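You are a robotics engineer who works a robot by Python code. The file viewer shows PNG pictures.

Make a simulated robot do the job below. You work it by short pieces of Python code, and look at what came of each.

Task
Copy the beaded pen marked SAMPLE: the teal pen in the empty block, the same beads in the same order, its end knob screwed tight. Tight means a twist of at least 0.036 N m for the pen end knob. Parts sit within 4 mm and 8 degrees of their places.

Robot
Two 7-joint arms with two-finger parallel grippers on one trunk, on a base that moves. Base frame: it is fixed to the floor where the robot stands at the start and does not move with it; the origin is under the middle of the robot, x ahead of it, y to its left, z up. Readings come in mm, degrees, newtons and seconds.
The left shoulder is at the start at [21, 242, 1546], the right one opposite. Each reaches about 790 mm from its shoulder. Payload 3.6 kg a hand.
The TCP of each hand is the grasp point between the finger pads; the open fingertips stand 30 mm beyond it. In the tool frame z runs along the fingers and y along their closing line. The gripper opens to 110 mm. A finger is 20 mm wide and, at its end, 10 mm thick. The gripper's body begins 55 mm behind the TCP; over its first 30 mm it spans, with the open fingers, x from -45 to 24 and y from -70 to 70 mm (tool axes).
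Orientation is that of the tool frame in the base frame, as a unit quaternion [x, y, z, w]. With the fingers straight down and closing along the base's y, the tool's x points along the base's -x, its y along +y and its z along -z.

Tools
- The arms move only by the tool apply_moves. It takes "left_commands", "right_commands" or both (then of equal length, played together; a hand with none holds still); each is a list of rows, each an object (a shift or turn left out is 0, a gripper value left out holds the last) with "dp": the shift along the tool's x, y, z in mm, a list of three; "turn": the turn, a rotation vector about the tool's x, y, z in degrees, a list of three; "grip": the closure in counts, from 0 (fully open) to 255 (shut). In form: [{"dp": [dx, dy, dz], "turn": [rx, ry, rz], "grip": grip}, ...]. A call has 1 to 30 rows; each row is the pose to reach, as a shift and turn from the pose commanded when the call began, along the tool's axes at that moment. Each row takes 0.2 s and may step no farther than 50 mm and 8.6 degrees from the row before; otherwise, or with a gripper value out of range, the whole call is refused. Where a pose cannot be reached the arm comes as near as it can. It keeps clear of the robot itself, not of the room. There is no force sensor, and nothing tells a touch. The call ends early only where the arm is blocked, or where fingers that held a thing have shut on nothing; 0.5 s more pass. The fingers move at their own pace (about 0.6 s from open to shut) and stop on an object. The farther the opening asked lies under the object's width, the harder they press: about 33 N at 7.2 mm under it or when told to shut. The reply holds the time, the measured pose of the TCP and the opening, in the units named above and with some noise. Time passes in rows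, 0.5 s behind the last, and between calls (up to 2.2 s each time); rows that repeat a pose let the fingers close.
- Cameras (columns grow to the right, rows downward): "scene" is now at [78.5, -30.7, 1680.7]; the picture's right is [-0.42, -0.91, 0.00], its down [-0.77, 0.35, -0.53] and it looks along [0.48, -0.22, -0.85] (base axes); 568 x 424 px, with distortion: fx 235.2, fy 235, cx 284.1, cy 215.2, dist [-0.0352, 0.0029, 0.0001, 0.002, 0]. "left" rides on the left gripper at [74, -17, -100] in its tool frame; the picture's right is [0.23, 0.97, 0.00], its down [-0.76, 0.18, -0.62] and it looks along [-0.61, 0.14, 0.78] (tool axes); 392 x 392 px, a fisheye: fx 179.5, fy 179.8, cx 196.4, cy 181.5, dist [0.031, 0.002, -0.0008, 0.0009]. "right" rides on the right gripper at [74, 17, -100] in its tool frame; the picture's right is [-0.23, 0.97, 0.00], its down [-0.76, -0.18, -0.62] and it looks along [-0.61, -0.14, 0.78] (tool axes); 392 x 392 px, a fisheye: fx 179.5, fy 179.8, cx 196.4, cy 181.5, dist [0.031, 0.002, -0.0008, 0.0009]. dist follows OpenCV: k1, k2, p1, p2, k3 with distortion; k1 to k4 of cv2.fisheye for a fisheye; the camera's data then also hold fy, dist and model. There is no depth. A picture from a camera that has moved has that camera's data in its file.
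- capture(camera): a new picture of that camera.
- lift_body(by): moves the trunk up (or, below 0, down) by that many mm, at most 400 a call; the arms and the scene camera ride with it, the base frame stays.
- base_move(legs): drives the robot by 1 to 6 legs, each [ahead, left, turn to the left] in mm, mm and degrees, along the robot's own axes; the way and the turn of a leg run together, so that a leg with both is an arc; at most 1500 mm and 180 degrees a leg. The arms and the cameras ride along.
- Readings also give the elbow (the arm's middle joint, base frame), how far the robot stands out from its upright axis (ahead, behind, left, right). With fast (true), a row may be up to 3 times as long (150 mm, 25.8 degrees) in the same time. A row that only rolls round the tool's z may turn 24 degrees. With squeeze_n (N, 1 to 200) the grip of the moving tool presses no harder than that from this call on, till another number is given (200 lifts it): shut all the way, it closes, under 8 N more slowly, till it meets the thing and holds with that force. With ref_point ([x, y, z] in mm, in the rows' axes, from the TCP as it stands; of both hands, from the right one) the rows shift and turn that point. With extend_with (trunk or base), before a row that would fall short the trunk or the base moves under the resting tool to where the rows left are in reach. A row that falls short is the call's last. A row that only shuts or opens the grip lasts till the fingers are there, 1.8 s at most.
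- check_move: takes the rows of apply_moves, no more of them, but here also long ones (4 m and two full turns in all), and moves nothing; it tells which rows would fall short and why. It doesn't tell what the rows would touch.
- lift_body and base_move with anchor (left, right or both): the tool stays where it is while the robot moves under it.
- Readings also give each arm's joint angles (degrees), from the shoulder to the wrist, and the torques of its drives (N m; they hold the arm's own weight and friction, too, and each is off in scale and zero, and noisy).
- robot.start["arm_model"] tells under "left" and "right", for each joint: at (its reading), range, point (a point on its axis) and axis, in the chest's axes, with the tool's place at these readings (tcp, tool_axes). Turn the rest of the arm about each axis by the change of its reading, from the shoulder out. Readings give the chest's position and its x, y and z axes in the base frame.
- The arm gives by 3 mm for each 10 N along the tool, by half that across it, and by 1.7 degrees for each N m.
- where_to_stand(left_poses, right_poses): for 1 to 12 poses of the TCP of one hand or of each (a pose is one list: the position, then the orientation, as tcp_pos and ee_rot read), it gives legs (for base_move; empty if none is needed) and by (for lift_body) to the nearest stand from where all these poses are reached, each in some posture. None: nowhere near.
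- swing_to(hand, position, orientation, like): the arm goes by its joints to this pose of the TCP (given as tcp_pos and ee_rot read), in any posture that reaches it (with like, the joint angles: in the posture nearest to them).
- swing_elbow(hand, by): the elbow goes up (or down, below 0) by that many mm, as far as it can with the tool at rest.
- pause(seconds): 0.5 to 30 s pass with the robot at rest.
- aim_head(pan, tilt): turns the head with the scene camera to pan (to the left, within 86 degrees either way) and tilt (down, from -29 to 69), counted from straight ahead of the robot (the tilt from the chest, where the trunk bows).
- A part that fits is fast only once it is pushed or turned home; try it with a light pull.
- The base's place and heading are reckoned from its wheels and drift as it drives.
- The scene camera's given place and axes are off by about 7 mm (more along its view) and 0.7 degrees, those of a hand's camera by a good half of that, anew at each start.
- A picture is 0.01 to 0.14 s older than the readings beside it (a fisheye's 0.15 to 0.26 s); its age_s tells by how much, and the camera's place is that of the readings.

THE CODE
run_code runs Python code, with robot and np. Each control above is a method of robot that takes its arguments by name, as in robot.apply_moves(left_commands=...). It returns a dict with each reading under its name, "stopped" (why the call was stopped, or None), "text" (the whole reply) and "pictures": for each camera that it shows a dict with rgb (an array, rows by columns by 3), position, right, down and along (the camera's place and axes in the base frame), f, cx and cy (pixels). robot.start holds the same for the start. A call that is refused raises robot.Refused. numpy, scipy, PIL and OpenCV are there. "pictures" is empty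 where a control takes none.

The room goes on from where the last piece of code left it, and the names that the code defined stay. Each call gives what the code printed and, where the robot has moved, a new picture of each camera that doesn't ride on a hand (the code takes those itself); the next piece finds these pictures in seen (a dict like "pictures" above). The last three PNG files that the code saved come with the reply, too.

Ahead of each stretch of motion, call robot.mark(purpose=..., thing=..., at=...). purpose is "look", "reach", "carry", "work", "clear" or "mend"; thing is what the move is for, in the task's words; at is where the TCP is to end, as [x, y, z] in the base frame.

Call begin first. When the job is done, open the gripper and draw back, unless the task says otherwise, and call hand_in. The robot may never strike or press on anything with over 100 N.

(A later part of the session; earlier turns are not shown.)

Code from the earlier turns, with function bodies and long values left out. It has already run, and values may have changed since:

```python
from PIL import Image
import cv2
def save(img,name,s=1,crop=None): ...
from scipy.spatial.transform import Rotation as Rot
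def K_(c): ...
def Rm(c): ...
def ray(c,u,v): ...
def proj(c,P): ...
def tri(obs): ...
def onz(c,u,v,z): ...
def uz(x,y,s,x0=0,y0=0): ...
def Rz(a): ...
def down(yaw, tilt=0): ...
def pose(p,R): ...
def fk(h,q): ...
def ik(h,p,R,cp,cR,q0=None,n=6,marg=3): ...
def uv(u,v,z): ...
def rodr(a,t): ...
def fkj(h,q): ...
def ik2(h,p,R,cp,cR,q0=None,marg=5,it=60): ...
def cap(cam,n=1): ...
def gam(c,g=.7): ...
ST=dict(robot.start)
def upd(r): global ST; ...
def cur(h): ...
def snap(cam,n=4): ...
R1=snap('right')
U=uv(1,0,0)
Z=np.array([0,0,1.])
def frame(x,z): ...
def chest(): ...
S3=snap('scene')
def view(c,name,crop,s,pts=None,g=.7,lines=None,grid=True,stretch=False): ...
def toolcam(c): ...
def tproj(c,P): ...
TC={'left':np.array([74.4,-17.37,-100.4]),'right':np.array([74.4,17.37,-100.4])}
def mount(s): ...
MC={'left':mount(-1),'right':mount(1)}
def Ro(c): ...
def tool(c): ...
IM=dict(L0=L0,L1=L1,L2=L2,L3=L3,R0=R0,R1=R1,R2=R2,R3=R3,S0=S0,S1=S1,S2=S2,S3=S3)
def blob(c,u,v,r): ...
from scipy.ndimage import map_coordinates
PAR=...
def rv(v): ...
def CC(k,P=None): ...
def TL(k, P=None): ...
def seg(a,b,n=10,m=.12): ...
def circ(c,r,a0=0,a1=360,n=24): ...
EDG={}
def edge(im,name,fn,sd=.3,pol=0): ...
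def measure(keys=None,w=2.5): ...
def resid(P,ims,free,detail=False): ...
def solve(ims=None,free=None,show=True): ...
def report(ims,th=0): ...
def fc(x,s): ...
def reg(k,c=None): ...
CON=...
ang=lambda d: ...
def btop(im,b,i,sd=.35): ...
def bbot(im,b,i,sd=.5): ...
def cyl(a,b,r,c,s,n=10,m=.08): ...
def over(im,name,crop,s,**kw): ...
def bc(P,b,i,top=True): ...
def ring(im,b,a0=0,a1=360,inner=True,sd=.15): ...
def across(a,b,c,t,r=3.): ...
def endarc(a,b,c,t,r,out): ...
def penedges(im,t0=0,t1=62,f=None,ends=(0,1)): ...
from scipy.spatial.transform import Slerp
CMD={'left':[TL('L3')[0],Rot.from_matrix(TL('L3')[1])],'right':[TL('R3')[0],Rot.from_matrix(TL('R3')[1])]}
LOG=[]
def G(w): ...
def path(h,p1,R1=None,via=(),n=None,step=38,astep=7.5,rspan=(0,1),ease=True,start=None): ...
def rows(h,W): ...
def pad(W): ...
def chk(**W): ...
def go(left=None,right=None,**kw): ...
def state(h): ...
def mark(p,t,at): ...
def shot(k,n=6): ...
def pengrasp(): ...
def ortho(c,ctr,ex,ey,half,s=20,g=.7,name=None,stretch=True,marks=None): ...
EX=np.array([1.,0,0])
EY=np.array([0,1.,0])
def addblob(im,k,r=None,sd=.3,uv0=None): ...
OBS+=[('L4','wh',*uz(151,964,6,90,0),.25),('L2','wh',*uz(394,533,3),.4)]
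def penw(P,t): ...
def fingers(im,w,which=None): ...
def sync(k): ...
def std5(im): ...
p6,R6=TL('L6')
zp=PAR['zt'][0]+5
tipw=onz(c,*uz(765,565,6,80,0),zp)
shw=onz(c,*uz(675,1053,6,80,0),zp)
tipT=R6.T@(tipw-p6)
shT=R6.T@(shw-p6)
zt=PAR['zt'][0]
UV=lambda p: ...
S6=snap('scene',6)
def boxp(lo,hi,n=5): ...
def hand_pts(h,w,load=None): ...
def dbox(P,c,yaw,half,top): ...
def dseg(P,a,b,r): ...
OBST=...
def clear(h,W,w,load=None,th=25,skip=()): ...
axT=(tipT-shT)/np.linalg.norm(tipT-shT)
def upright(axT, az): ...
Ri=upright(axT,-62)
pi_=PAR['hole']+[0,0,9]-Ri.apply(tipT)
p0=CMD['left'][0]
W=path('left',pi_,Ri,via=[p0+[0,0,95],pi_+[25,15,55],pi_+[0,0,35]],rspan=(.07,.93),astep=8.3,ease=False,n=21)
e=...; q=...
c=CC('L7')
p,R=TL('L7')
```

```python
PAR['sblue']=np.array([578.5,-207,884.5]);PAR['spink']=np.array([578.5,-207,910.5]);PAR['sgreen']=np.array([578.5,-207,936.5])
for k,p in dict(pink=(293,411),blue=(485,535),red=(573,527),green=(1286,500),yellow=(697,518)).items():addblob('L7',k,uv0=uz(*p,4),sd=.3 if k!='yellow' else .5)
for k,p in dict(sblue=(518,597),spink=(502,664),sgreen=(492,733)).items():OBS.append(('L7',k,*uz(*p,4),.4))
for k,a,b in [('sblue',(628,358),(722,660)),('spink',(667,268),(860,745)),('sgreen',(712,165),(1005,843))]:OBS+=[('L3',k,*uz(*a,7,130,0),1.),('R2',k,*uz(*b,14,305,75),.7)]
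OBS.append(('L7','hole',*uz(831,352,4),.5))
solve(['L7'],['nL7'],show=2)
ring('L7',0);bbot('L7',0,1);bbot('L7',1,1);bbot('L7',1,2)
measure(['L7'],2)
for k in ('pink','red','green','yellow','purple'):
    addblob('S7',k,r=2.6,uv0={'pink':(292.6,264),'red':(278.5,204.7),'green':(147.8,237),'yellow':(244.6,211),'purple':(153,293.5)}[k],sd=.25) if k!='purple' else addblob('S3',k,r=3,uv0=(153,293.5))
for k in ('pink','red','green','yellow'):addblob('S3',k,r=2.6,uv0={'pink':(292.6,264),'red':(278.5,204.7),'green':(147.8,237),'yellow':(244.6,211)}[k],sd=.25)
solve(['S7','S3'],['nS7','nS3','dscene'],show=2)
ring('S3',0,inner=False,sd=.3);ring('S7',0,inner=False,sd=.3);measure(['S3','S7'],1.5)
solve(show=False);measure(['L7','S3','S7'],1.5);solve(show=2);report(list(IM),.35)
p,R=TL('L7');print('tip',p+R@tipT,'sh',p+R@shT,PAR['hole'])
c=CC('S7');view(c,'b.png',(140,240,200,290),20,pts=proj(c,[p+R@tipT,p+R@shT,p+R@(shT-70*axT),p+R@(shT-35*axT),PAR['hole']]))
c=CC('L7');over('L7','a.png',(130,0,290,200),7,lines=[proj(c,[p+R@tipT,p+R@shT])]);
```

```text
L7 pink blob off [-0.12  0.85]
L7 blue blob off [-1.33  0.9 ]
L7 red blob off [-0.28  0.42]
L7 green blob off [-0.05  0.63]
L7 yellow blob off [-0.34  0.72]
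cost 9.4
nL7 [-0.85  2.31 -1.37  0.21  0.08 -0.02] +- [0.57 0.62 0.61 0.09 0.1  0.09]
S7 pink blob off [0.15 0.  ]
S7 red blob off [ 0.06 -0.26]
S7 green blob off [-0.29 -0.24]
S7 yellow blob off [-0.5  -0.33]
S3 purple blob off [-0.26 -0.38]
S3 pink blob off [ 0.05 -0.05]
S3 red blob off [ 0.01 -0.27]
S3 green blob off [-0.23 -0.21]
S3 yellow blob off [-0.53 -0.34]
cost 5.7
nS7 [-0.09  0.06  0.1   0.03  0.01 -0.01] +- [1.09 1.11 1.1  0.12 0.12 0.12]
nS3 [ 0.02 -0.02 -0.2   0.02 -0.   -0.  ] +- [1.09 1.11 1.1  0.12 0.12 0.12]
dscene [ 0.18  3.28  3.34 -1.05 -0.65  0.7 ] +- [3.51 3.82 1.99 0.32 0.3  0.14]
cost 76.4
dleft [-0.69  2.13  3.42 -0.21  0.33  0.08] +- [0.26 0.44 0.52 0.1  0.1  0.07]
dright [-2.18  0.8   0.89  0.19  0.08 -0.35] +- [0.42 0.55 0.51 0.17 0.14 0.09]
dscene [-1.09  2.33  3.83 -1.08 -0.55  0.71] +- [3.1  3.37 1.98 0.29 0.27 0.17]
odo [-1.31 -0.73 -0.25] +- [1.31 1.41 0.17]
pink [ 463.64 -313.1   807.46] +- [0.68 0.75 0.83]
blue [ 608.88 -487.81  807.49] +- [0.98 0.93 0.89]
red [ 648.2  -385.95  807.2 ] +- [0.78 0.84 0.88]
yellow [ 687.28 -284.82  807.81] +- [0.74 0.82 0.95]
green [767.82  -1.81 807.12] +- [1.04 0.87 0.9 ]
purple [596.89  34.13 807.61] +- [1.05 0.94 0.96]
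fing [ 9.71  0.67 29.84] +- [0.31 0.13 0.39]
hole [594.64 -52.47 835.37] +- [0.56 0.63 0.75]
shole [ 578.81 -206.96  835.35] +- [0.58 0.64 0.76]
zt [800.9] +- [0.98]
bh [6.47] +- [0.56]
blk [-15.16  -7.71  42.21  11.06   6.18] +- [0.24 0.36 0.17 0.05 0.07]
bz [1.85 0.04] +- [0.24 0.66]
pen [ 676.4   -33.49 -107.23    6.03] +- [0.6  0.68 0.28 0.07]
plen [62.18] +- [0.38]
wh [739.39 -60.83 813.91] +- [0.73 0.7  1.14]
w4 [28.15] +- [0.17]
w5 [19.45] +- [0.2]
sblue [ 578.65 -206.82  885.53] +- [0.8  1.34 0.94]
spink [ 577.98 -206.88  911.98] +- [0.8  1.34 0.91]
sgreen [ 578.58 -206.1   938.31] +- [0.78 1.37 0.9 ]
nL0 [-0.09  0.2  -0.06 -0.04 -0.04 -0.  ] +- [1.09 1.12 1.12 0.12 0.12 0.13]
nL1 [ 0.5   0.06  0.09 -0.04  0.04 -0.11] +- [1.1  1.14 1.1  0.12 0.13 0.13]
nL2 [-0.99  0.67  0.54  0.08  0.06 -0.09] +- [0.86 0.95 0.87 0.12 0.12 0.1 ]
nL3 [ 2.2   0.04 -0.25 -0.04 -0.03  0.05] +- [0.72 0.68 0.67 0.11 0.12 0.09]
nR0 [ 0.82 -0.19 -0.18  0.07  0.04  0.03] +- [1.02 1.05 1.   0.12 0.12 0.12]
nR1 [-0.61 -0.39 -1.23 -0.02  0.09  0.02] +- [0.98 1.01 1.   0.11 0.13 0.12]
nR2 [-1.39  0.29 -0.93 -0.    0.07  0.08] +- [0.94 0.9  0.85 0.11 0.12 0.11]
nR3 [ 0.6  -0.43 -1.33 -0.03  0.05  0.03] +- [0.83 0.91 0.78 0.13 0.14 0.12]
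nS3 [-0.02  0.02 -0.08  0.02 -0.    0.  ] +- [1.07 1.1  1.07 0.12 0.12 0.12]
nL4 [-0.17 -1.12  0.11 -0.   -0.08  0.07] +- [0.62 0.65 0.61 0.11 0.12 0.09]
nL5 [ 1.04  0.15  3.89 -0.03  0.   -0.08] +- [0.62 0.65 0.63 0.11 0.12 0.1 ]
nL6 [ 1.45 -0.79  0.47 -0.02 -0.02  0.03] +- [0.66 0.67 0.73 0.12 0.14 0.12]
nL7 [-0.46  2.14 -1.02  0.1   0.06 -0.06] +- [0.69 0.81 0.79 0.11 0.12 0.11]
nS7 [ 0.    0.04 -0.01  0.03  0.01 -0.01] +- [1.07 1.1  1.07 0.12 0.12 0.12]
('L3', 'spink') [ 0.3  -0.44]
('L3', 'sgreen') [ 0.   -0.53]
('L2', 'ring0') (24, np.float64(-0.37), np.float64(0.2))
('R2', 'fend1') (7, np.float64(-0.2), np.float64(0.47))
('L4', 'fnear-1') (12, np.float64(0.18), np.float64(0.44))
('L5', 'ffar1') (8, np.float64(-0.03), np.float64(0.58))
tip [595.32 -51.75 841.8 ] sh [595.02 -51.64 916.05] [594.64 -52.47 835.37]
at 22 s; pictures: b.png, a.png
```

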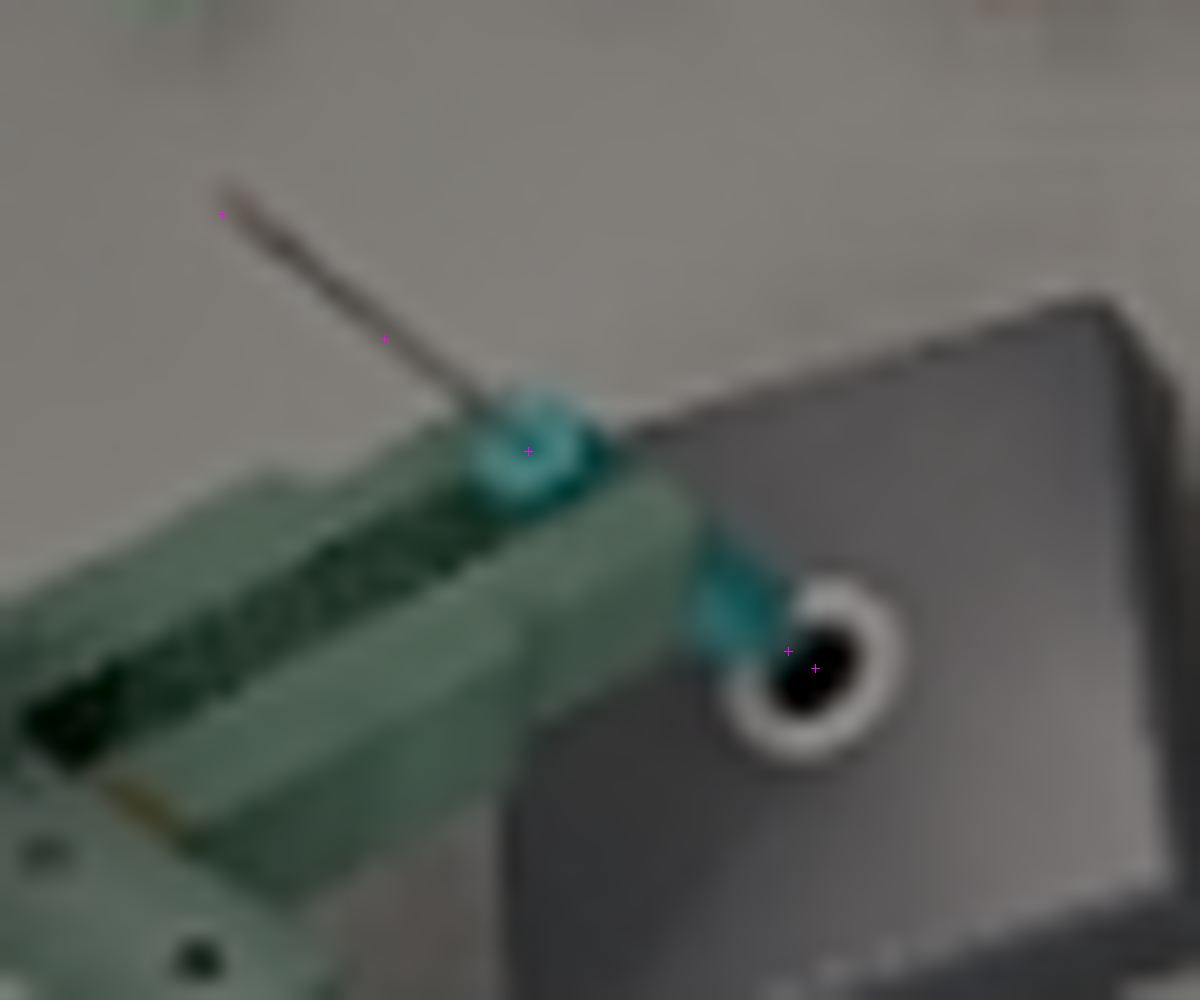

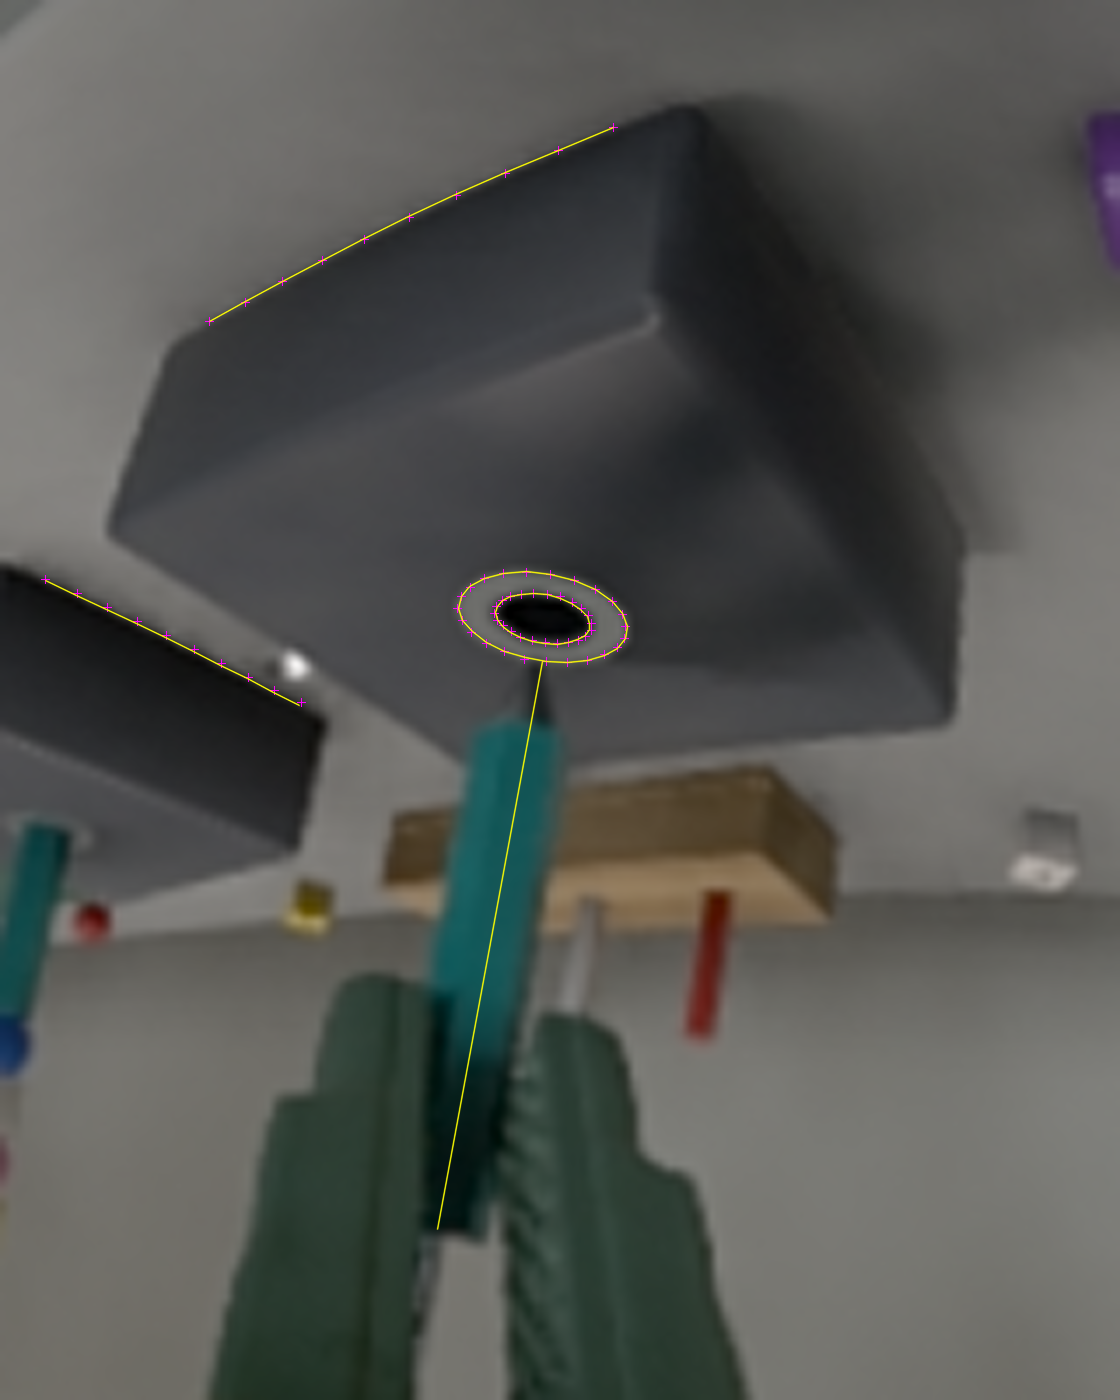

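```python
def ridge(im,name,fn,sd=.2,w=2.5,mode='any'):
    c=CC(im);p=proj(c,fn(PAR,im,c));t=np.gradient(p,axis=0,edge_order=2);t/=np.linalg.norm(t,axis=1)[:,None];nr=np.stack([-t[:,1],t[:,0]],1)
    off=np.zeros(len(p))
    for it in range(3):
        s=np.arange(-w-1,w+1.01,.1);pr=0
        for o in (-.6,0,.6):
            q=p[:,None]+nr[:,None]*(s[None,:,None]+off[:,None,None])+o*t[:,None]
            pr=pr+map_coordinates(c['rgbf'].mean(2),[q[...,1],q[...,0]],order=1)/3
        l=pr[:,:8].mean(1)[:,None];r_=pr[:,-8:].mean(1)[:,None];d=pr-(l+(r_-l)*np.linspace(0,1,len(s)))
        d={'any':np.abs(d),'dark':np.maximum(-d,0),'bright':np.maximum(d,0)}[mode];d=np.maximum(d-.2*d.max(1)[:,None],0);off=off+(d*s).sum(1)/np.maximum(d.sum(1),1e-6)
    EDG[(im,name)]=dict(fn=fn,sd=sd,pol=0,fixed=True,ok=d.max(1)>2,obs=p+nr*off[:,None],n=nr);return off
_measure=measure
def measure(keys=None,w=2.5):
    ks=[k for k,e in EDG.items() if not e.get('fixed') and (keys is None or k[0] in keys or k in keys)];_measure(ks,w)
def pax(name): # pen axis: shoulder xyz, slope x,y per 100 mm up; t counts down toward the tip
    def f(P,im,t):
        a=P[name];d=np.array([a[3]/100,a[4]/100,1]);return a[:3]-t*d/np.linalg.norm(d)
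    return f
p,R=TL('L7');PAR['pen7']=np.r_[p+R@shT,0,0];f7=pax('pen7')
penedges('L7',32,62,f=f7,ends=(1,))
print(ridge('S7','rod',lambda P,im,c:seg(f7(P,im,-20),f7(P,im,-66),10,0),mode='dark',sd=.12))
def kf(f,t,nm):
    g=lambda P,im,c:f(P,im,t);g.nm=nm;return g
OBS.append(('S7',kf(f7,0,'sh'),*uz(531,446,20,140,240),.4))
def c7(P):
    p,R=TL('L7',P);return (R.T@(f7(P,0,13)-p)-(shT+13*axT)*[1,0,1])/[.7,.3,.7]
CON.append(c7);measure(['L7'],2)
solve(['L7','S7'],['pen7']);report(['L7','S7'],.2);print(f7(PAR,0,62),f7(PAR,0,74),PAR['hole'])
for t in (68,70,72,74):print(t,(proj(CC('S7'),f7(PAR,0,-t))-[140,240]+.5)*20)
over('L7','a.png',(170,70,250,190),11);
```

```text
[0.44 0.36 0.35 0.39 0.41 0.38 0.41 0.52 0.48 0.52]
cost 13.6
pen7 [595.28 -52.37 916.27   0.93   0.27] +- [0.36 0.29 0.38 0.85 0.61]
('L7', 'blue') [ 0.47 -0.15]
('L7', 'b1b2') (9, np.float64(0.3), np.float64(0.08))
('L7', 'pen1') (8, np.float64(0.38), np.float64(0.4))
('L7', 'pen-1') (10, np.float64(-0.23), np.float64(0.17))
('L7', 'pene1') (6, np.float64(-0.03), np.float64(0.21))
[594.71 -52.53 854.28] [594.59 -52.56 842.28] [594.64 -52.47 835.37]
68 [233.73 208.64]
70 [223.84 200.78]
72 [213.88 192.88]
74 [203.86 184.91]
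at 22 s; pictures: a.png
```

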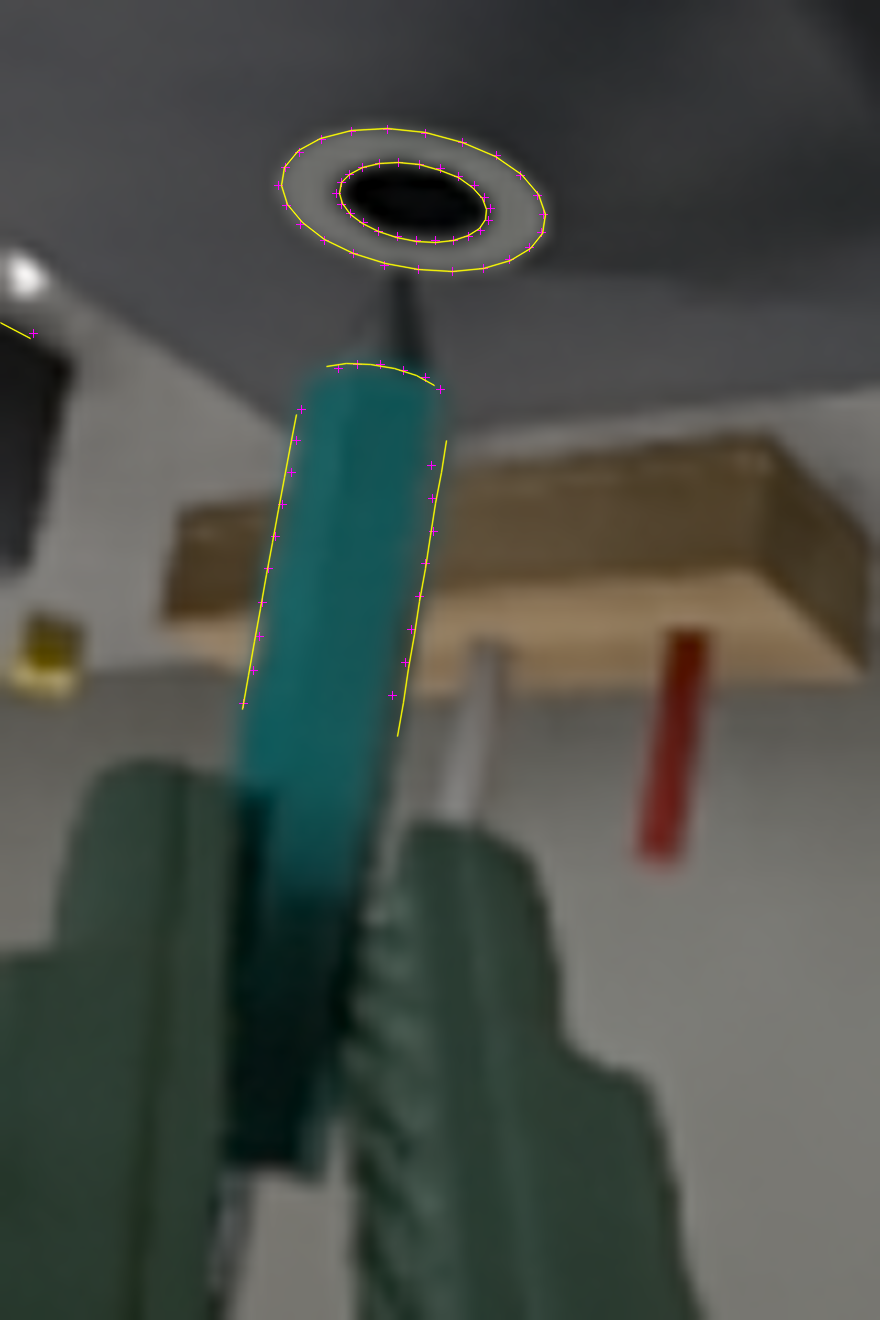

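```python
p,R=TL('L7');shT=R.T@(f7(PAR,0,0)-p);tipT=R.T@(f7(PAR,0,74)-p);axT=(tipT-shT)/74
CON.remove(c7)
for k in [('L7','pen1'),('L7','pen-1'),('L7','pene1'),('S7','rod')]:EDG.pop(k)
OBS=[o for o in OBS if not callable(o[1])];PAR.pop('pen7')
sync('L7');Ri=upright(axT,-62);pend=np.r_[PAR['hole'][:2],879]-Ri.apply(shT);mark('carry','teal pen',pend)
go(left=path('left',pend+[0,0,14],Ri,n=5));shot('L8')
def locL(im,blobs=('pink','red','green','sblue','spink','sgreen')):
    for k in blobs:addblob(im,k,sd=.4)
    solve([im],['n'+im],show=False)
    ring(im,0,30,220,inner=False);bbot(im,0,1);bbot(im,1,1)
    measure([im],3);solve([im],['n'+im],show=False);measure([im],1.5);solve([im],['n'+im],show=2);report([im],.4)
    p,R=TL(im);print('vis-cmd',p-IM[im]['cmd'][0],(Rot.from_matrix(R)*IM[im]['cmd'][1].inv()).as_rotvec(degrees=True))
locL('L8',('pink','green','sblue'))
p,R=TL('L8');c=CC('L8');print(p+R@shT,p+R@tipT);over('L8','a.png',(60,0,340,200),5,lines=[proj(c,cyl(p+R@shT,p+R@(shT+62*axT),5.8,c,s,m=0)) for s in (1,-1)]);
```

```text
sync left [ 0.46  0.53 -2.09] [-0.09 -0.23  0.21]
{'left': 5} every row is in reach
t 23.5 left cmd [583.27 -30.63 892.68] err [-1.17  0.13  4.32] [-0.58 -0.41 -0.19] w 11.3 
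  q [20.4, 57.0, -57.9, 115.6, 51.5, -28.0, 5.4] tq [3.76, 6.96, 1.86, 2.63, -0.03, -0.58, -0.02] elbow [367.4, 331.5, 1110.2] chest [209.6, -140.7, 1291.1]
L8 cam-derived err [-1.1  -1.18  4.36] [-0.66 -0.32 -0.15]
L8 pink blob off [-0.79  0.86]
L8 green blob off [-1.48  1.08]
L8 sblue blob off [-1.54 -0.28]
cost 8.3
nL8 [-0.09  1.52  0.2   0.17  0.1   0.17] +- [0.4  0.45 0.44 0.13 0.15 0.11]
('L8', 'pink') [ 0.28 -0.53]
('L8', 'green') [ 0.23 -0.68]
('L8', 'sblue') [0.81 0.59]
vis-cmd [-0.91  0.57  4.14] [-0.49 -0.23  0.01]
[593.73 -51.89 897.37] [594.02 -52.52 823.38]
at 23 s; pictures: scene, a.png
```

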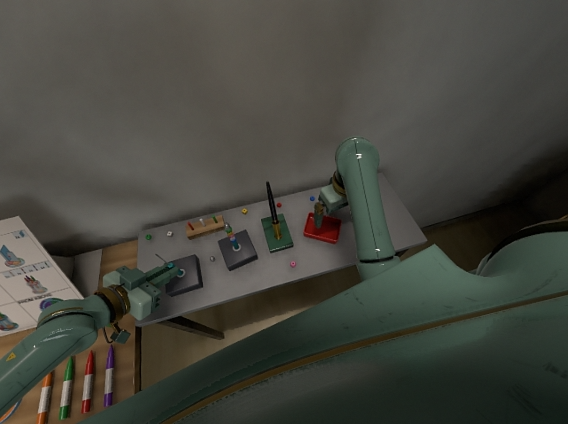

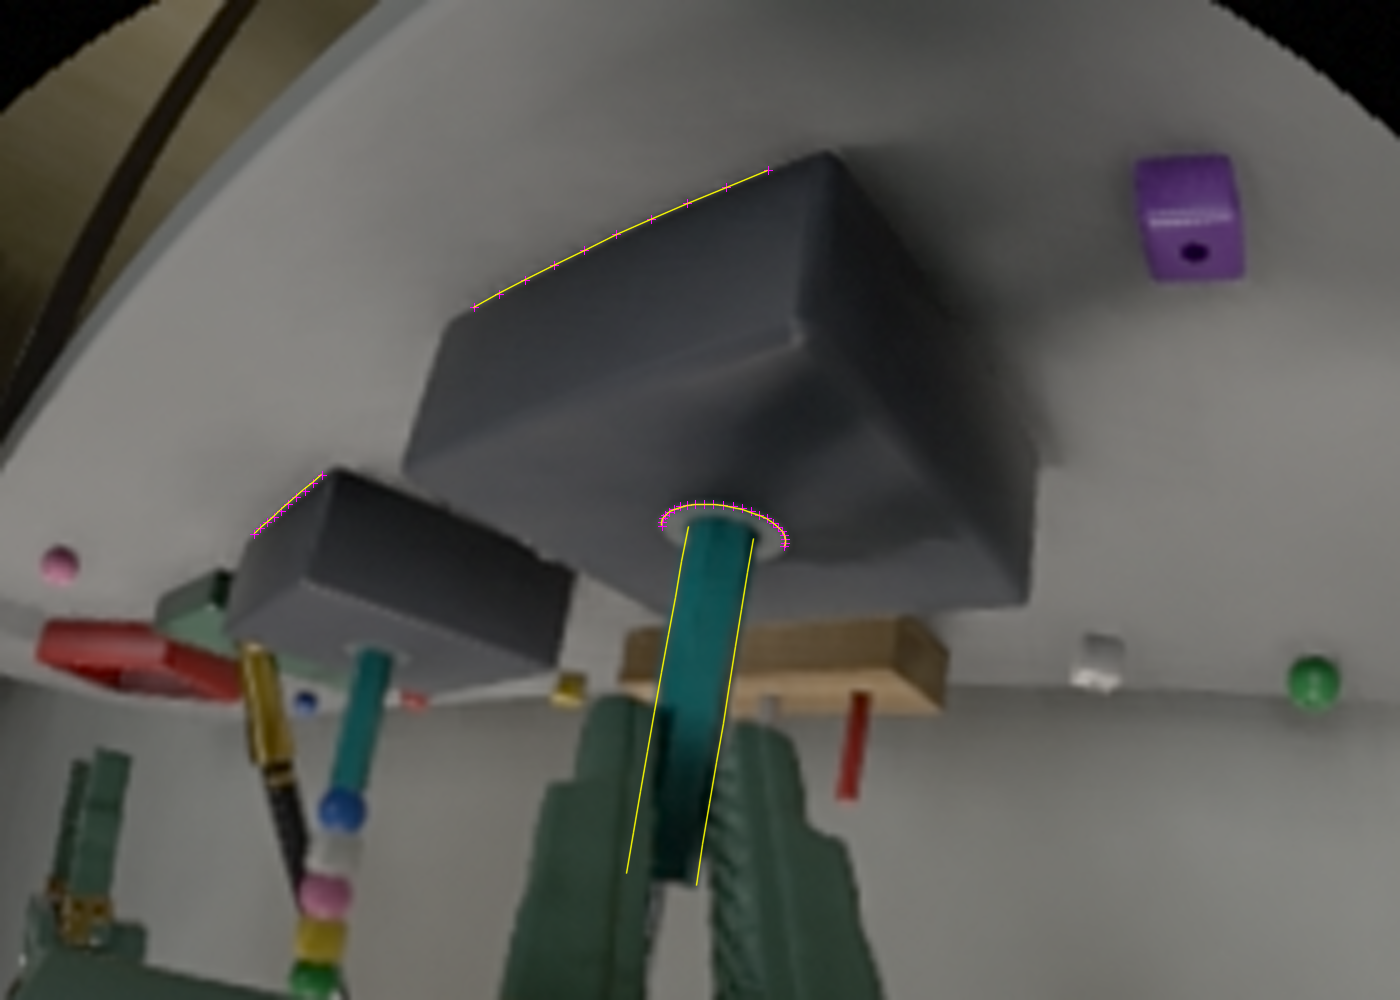

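```python
def wrench(h,s1,s0,pt=None):
    q=np.array(s1[h+'_joint angles']);x,T,J,P=fkj(h,q);cR=np.array(s1['chest axes']).T
    A=J[3:].T/200*180/np.pi;x=x+T@(pt if pt is not None else np.zeros(3));Jv=np.cross(A,x-P)/1000
    d=np.array(s1[h+'_joint torques'])-np.array(s0[h+'_joint torques']);sd=np.array([.5,.5,.5,.5,.08,.08,.06])
    F=np.linalg.lstsq(-Jv/sd[:,None],d/sd,rcond=None)[0];return cR@F,d+Jv@F
print(wrench('left',LOG[-1][0],LOG[-2][0],shT+62*axT))
shot('L8',16);locL('L8',('pink','green'));shot('S8',8);c=CC('L8')
a=view(c,None,(188,92,224,122),20,g=.6,stretch=True);b=view(c,None,(188,92,224,122),20,g=.6,stretch=True,lines=[proj(c,circ(PAR['hole'],6.18)),proj(c,circ(PAR['hole'],11.06))])
Image.fromarray(np.hstack([a,b])).save('a.png')
A=[ortho(CC(k),PAR['hole'],EX,EY,13,g=1,s=16) for k in ('L4','L5','L6','L7')];A.append(np.mean(A[:3],0).astype(np.uint8));A.append(np.mean(A[:4],0).astype(np.uint8))
Image.fromarray(np.vstack([np.hstack(A[:3]),np.hstack(A[3:])])).save('b.png')
A=[ortho(CC(k),penw(PAR,58),np.cross(penw(PAR,1)-penw(PAR,0),Z),penw(PAR,1)-penw(PAR,0),(10,20),s=24,g=1) for k in ('L4','L5','L6')];Image.fromarray(np.hstack(A)).save('c.png')
```

```text
(array([-1.28,  1.21, 10.75]), array([ 0.28,  0.28, -0.62, -0.14, -0.  ,  0.03, -0.02]))
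L8 cam-derived err [-1.1  -1.18  4.36] [-0.66 -0.32 -0.15]
L8 pink blob off [-0.81  0.85]
L8 green blob off [-1.47  1.09]
cost 8.4
nL8 [-0.07  1.49  0.2   0.17  0.1   0.17] +- [0.41 0.45 0.44 0.13 0.15 0.11]
('L8', 'pink') [ 0.29 -0.52]
('L8', 'green') [ 0.24 -0.68]
('L8', 'sblue') [0.8 0.6]
vis-cmd [-0.89  0.54  4.13] [-0.48 -0.22  0.02]
at 23 s; pictures: a.png, b.png, c.png
```

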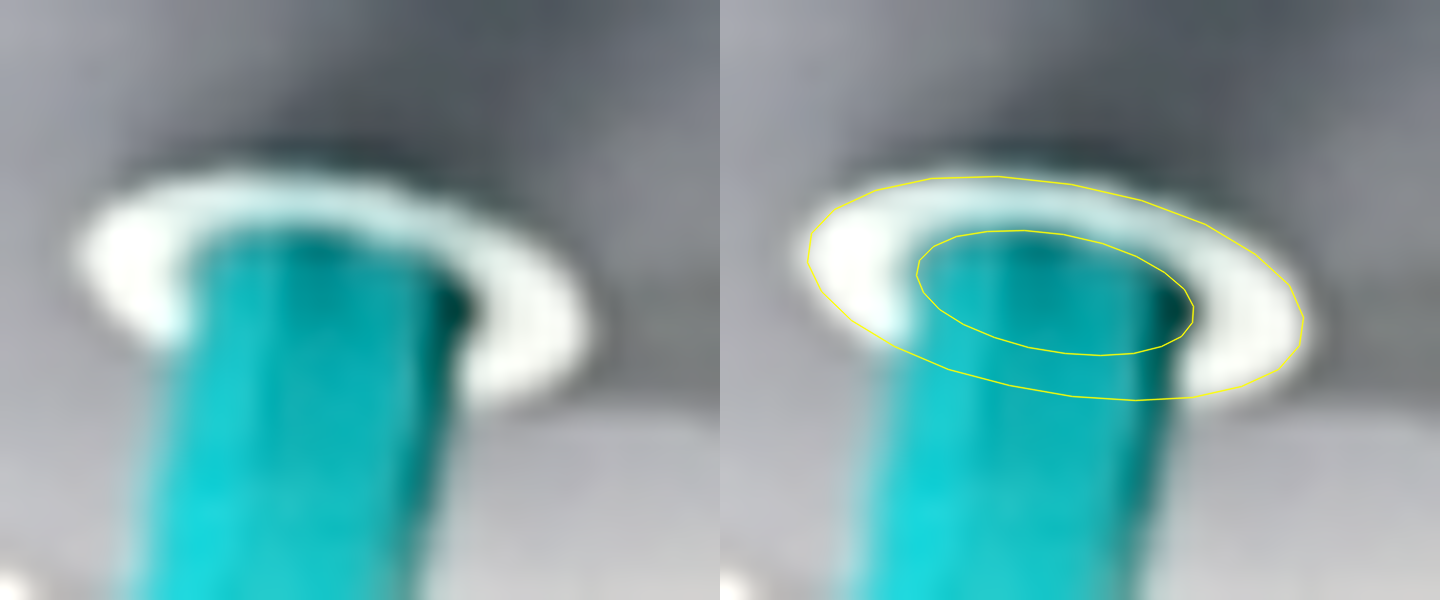

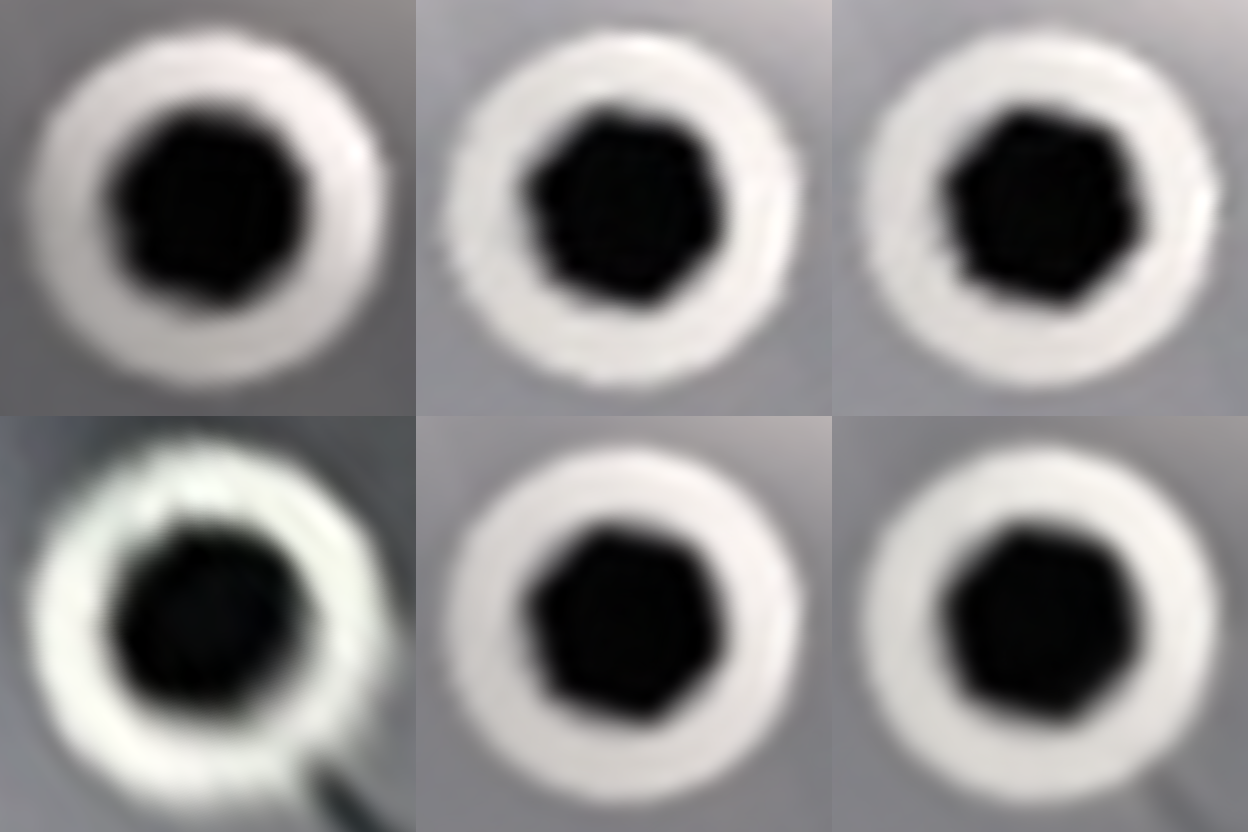

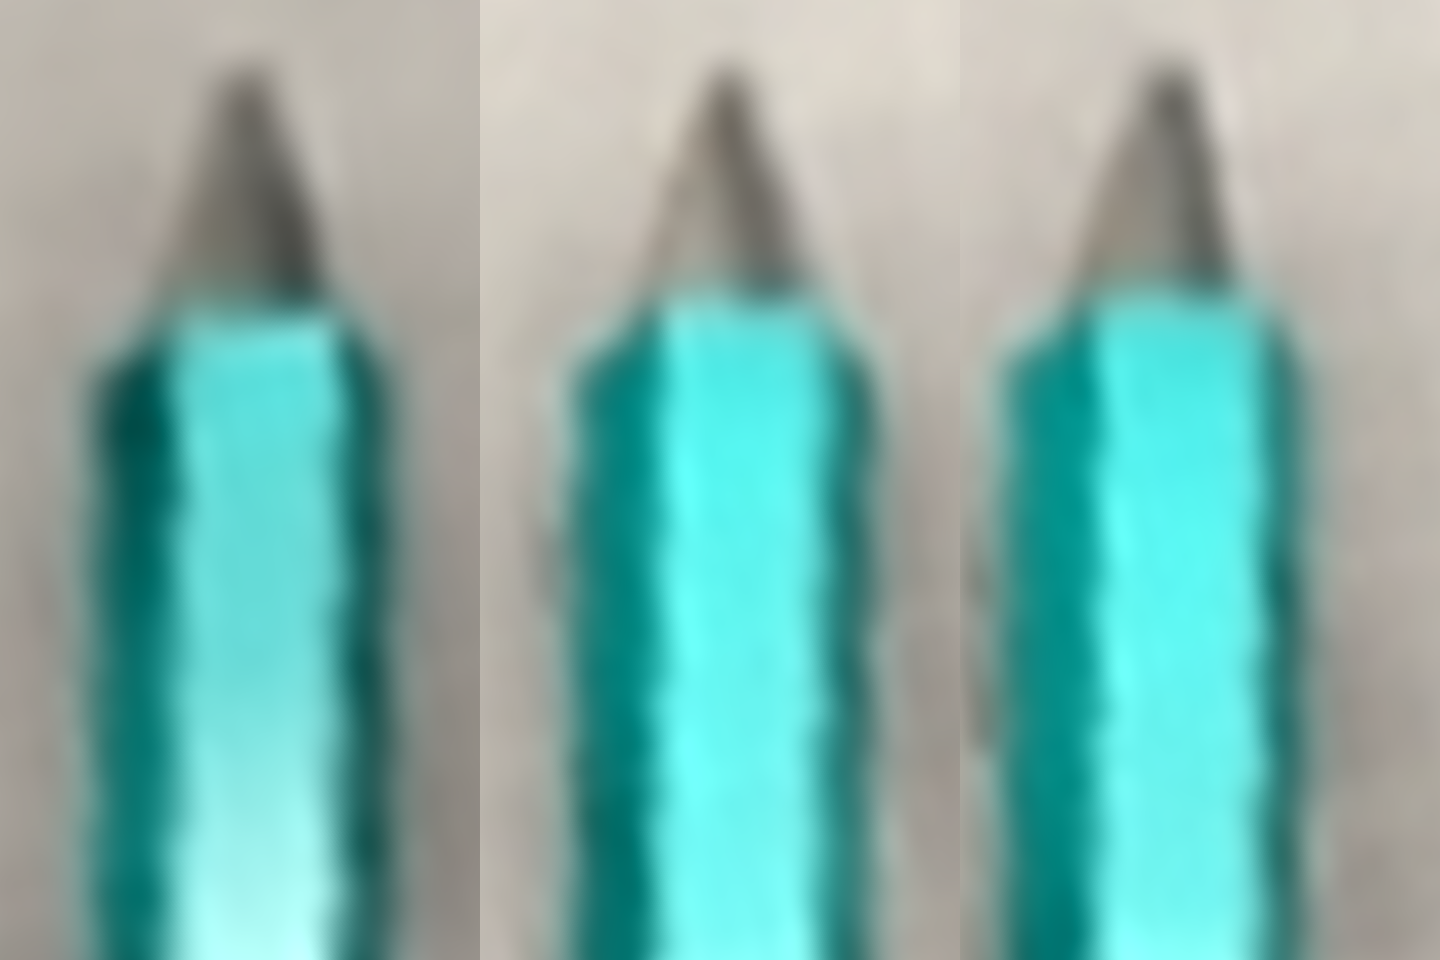

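```python
for k in [k for k in EDG if k[0]=='L8']:EDG.pop(k)
OBS=[o for o in OBS if o[0]!='L8']
def penpose(az,zs,dxy=(0,0)):
    R=upright(axT,az);return [np.r_[PAR['hole'][:2]+dxy,zs]-R.apply(shT),R,None]
mark('work','teal pen',penpose(-44.3,879)[0])
W=[penpose(-58,898,(.2,0)),penpose(-51,898.5,(.2,0)),penpose(-44.3,898,(.2,0)),penpose(-44.3,895.5,(.2,0)),penpose(-44.3,893,(.2,0))]
go(left=W);shot('L9');print(wrench('left',LOG[-1][0],LOG[-3][0],shT+62*axT))
locL('L9',('pink','green'))
p,R=TL('L9');c=CC('L9');print(p+R@shT,p+R@tipT);over('L9','a.png',(30,0,340,200),5,lines=[proj(c,cyl(p+R@shT,p+R@(shT+62*axT),5.8,c,s,m=0)) for s in (1,-1)]);
```

```text
{'left': 5} every row is in reach
t 24.8 left cmd [577.36 -35.12 892.68] err [ 0.64 -0.68 -1.58] [ 0.02  0.28 -0.03] w 11.3 
  q [1.8, 45.3, -40.4, 121.1, 26.4, -44.6, 32.4] tq [4.36, 5.13, 3.6, 6.76, -0.11, 0.73, -0.1] elbow [306.7, 295.6, 1053.2] chest [210.4, -142.1, 1289.0]
L9 cam-derived err [ 1.19 -2.24 -0.07] [0.   0.13 0.04]
(array([-0.35,  0.7 ,  1.51]), array([-1.9 , -0.88, -1.33,  1.1 , -0.24,  0.02, -0.13]))
L9 pink blob off [0.65 0.46]
L9 green blob off [-0.66  0.11]
cost 3.0
nL9 [-1.03  1.93 -0.89  0.02  0.07 -0.06] +- [0.44 0.35 0.39 0.1  0.12 0.09]
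vis-cmd [ 0.08 -0.41 -1.1 ] [ 0.02  0.2  -0.02]
[594.91 -52.89 891.84] [594.65 -52.86 817.84]
at 25 s; pictures: scene, a.png
```

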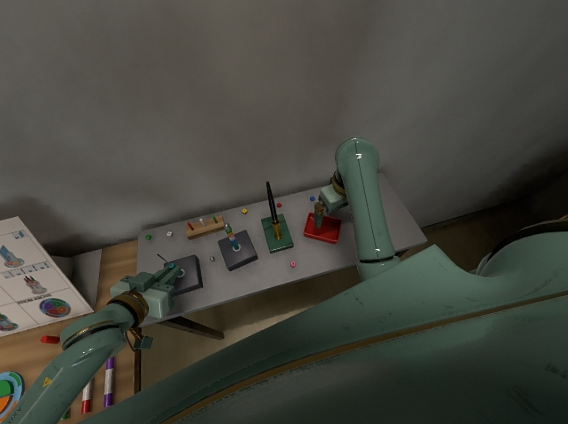

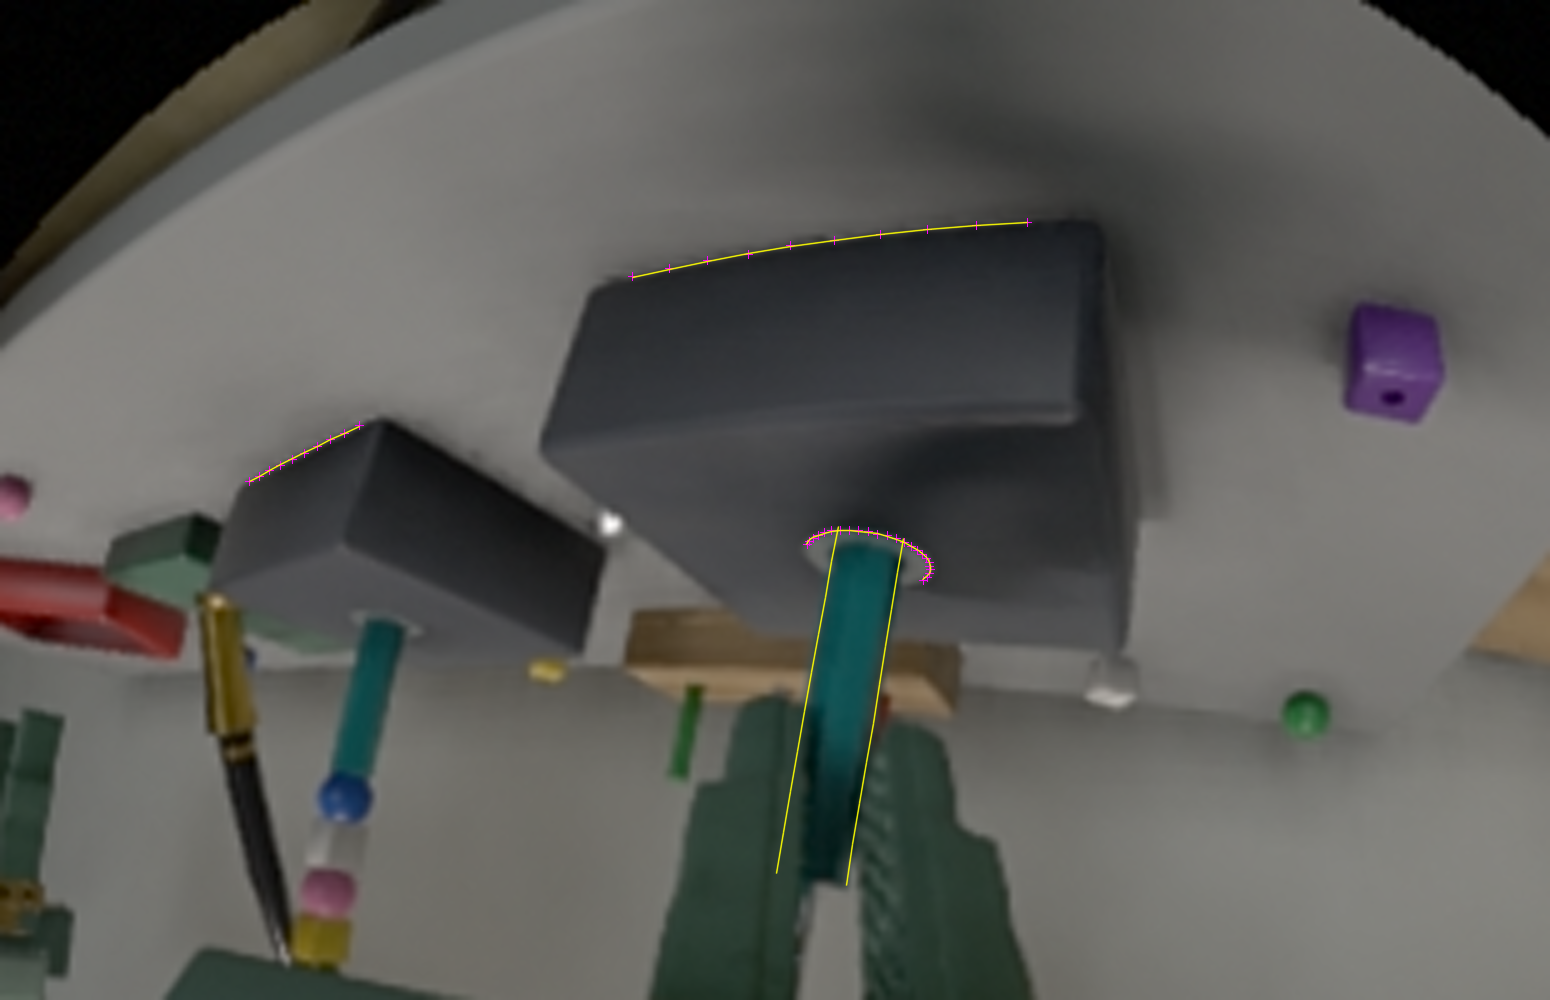

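```python
S9=LOG[-1][0]
mark('work','teal pen',penpose(-44.3,879)[0])
e=penpose(-44.3,877.3,(.1,.2));go(left=path('left',e[0],e[1],n=4));shot('L10');print(wrench('left',LOG[-1][0],S9,shT+62*axT))
locL('L10',('pink','green'))
p,R=TL('L10');c=CC('L10');print(p+R@shT,p+R@tipT);over('L10','a.png',(30,0,340,200),5,lines=[proj(c,cyl(p+R@shT,p+R@(shT+62*axT),5.8,c,s,m=0)) for s in (1,-1)]);
```

```text
{'left': 4} every row is in reach
t 25.8 left cmd [577.26 -34.92 876.98] err [-0.46 -0.98  0.82] [-0.04  0.14 -0.06] w 11.3 
  q [1.3, 44.4, -40.9, 118.6, 24.7, -41.9, 31.3] tq [3.69, 3.99, 2.23, 5.02, -0.02, 0.43, -0.05] elbow [303.6, 297.9, 1052.8] chest [210.3, -141.9, 1289.0]
L10 cam-derived err [-0.89 -2.59  1.35] [-0.09 -0.04 -0.04]
(array([-3.63,  3.9 ,  7.96]), array([ 0.14, -0.4 , -0.24,  0.37, -0.03, -0.04,  0.04]))
L10 pink blob off [ 0.2  -1.26]
L10 green blob off [-0.77 -1.83]
cost 3.8
nL10 [ 0.62  1.88  1.95  0.   -0.02  0.02] +- [0.43 0.34 0.39 0.1  0.12 0.09]
vis-cmd [-0.25 -0.68  3.32] [-0.09 -0.05 -0.02]
[594.49 -52.96 880.67] [594.55 -53.07 806.67]
at 26 s; pictures: scene, a.png
```

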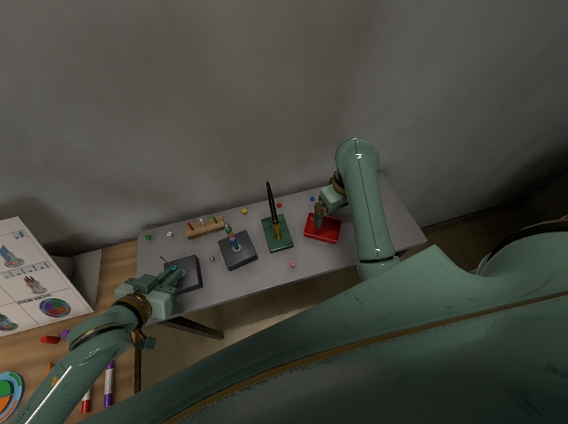

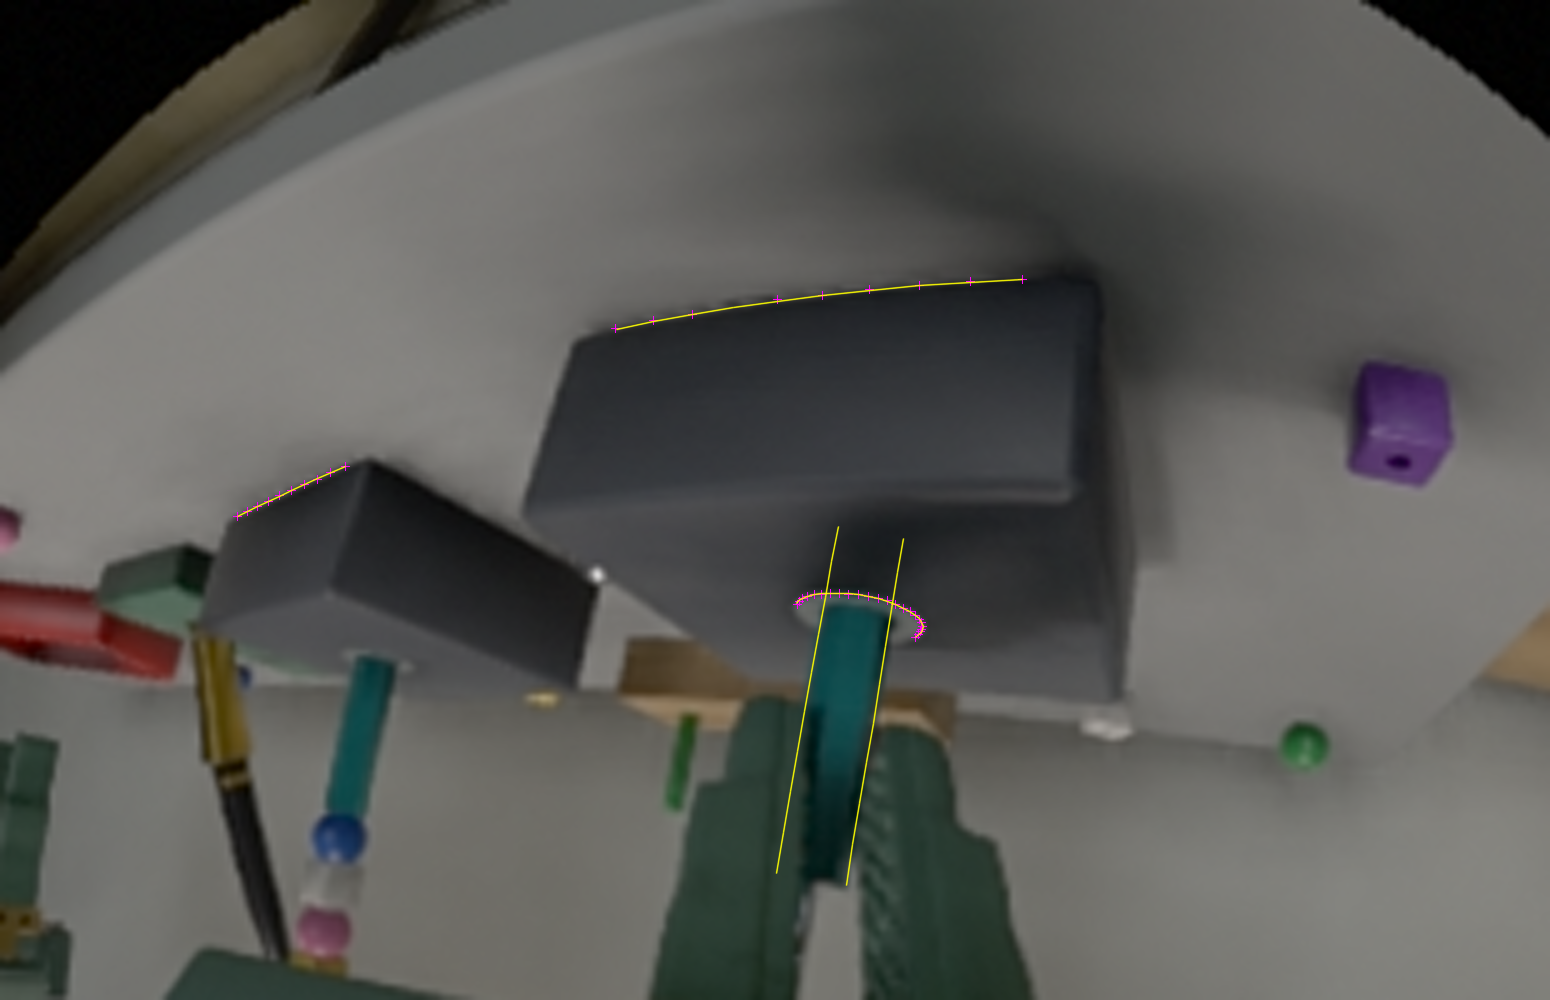

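```python
def side(im,xy,z0,half,s=12,marks=None,**kw):
    c=CC(im);d=np.r_[xy,0]-np.r_[c['position'][:2],0];d/=np.linalg.norm(d);ex=np.cross(d,Z)
    a=ortho(c,np.r_[xy,z0],ex,Z,half,s=s,marks=marks,**kw).copy();hx,hy=half
    for z in range(int(np.ceil((z0-hy)/5))*5,int(z0+hy)+1,5):
        y=int((z0+hy-z)*s);cv2.line(a,(0,y),(14,y),(255,255,0),1);cv2.line(a,(a.shape[1]-14,y),(a.shape[1],y),(255,255,0),1);cv2.putText(a,str(z),(16,y+4),0,.4,(255,255,0),1)
    for x in range(-int(hx),int(hx)+1):
        X=int((x+hx)*s);l=14 if x%5==0 else 6;cv2.line(a,(X,0),(X,l+(10 if x==0 else 0)),(255,255,0),1);cv2.line(a,(X,a.shape[0]-l-(10 if x==0 else 0)),(X,a.shape[0]),(255,255,0),1)
    return a
print(CC('L10')['position'])
Image.fromarray(np.hstack([side('L10',PAR['shole'][:2],870,(15,40)),side('L10',PAR['hole'][:2],870,(15,40)),side('L9',PAR['shole'][:2],870,(15,40)),side('L7',PAR['shole'][:2],920,(15,40))])).save('a.png')
```

```text
[478.72  37.54 888.76]
at 26 s; pictures: a.png
```

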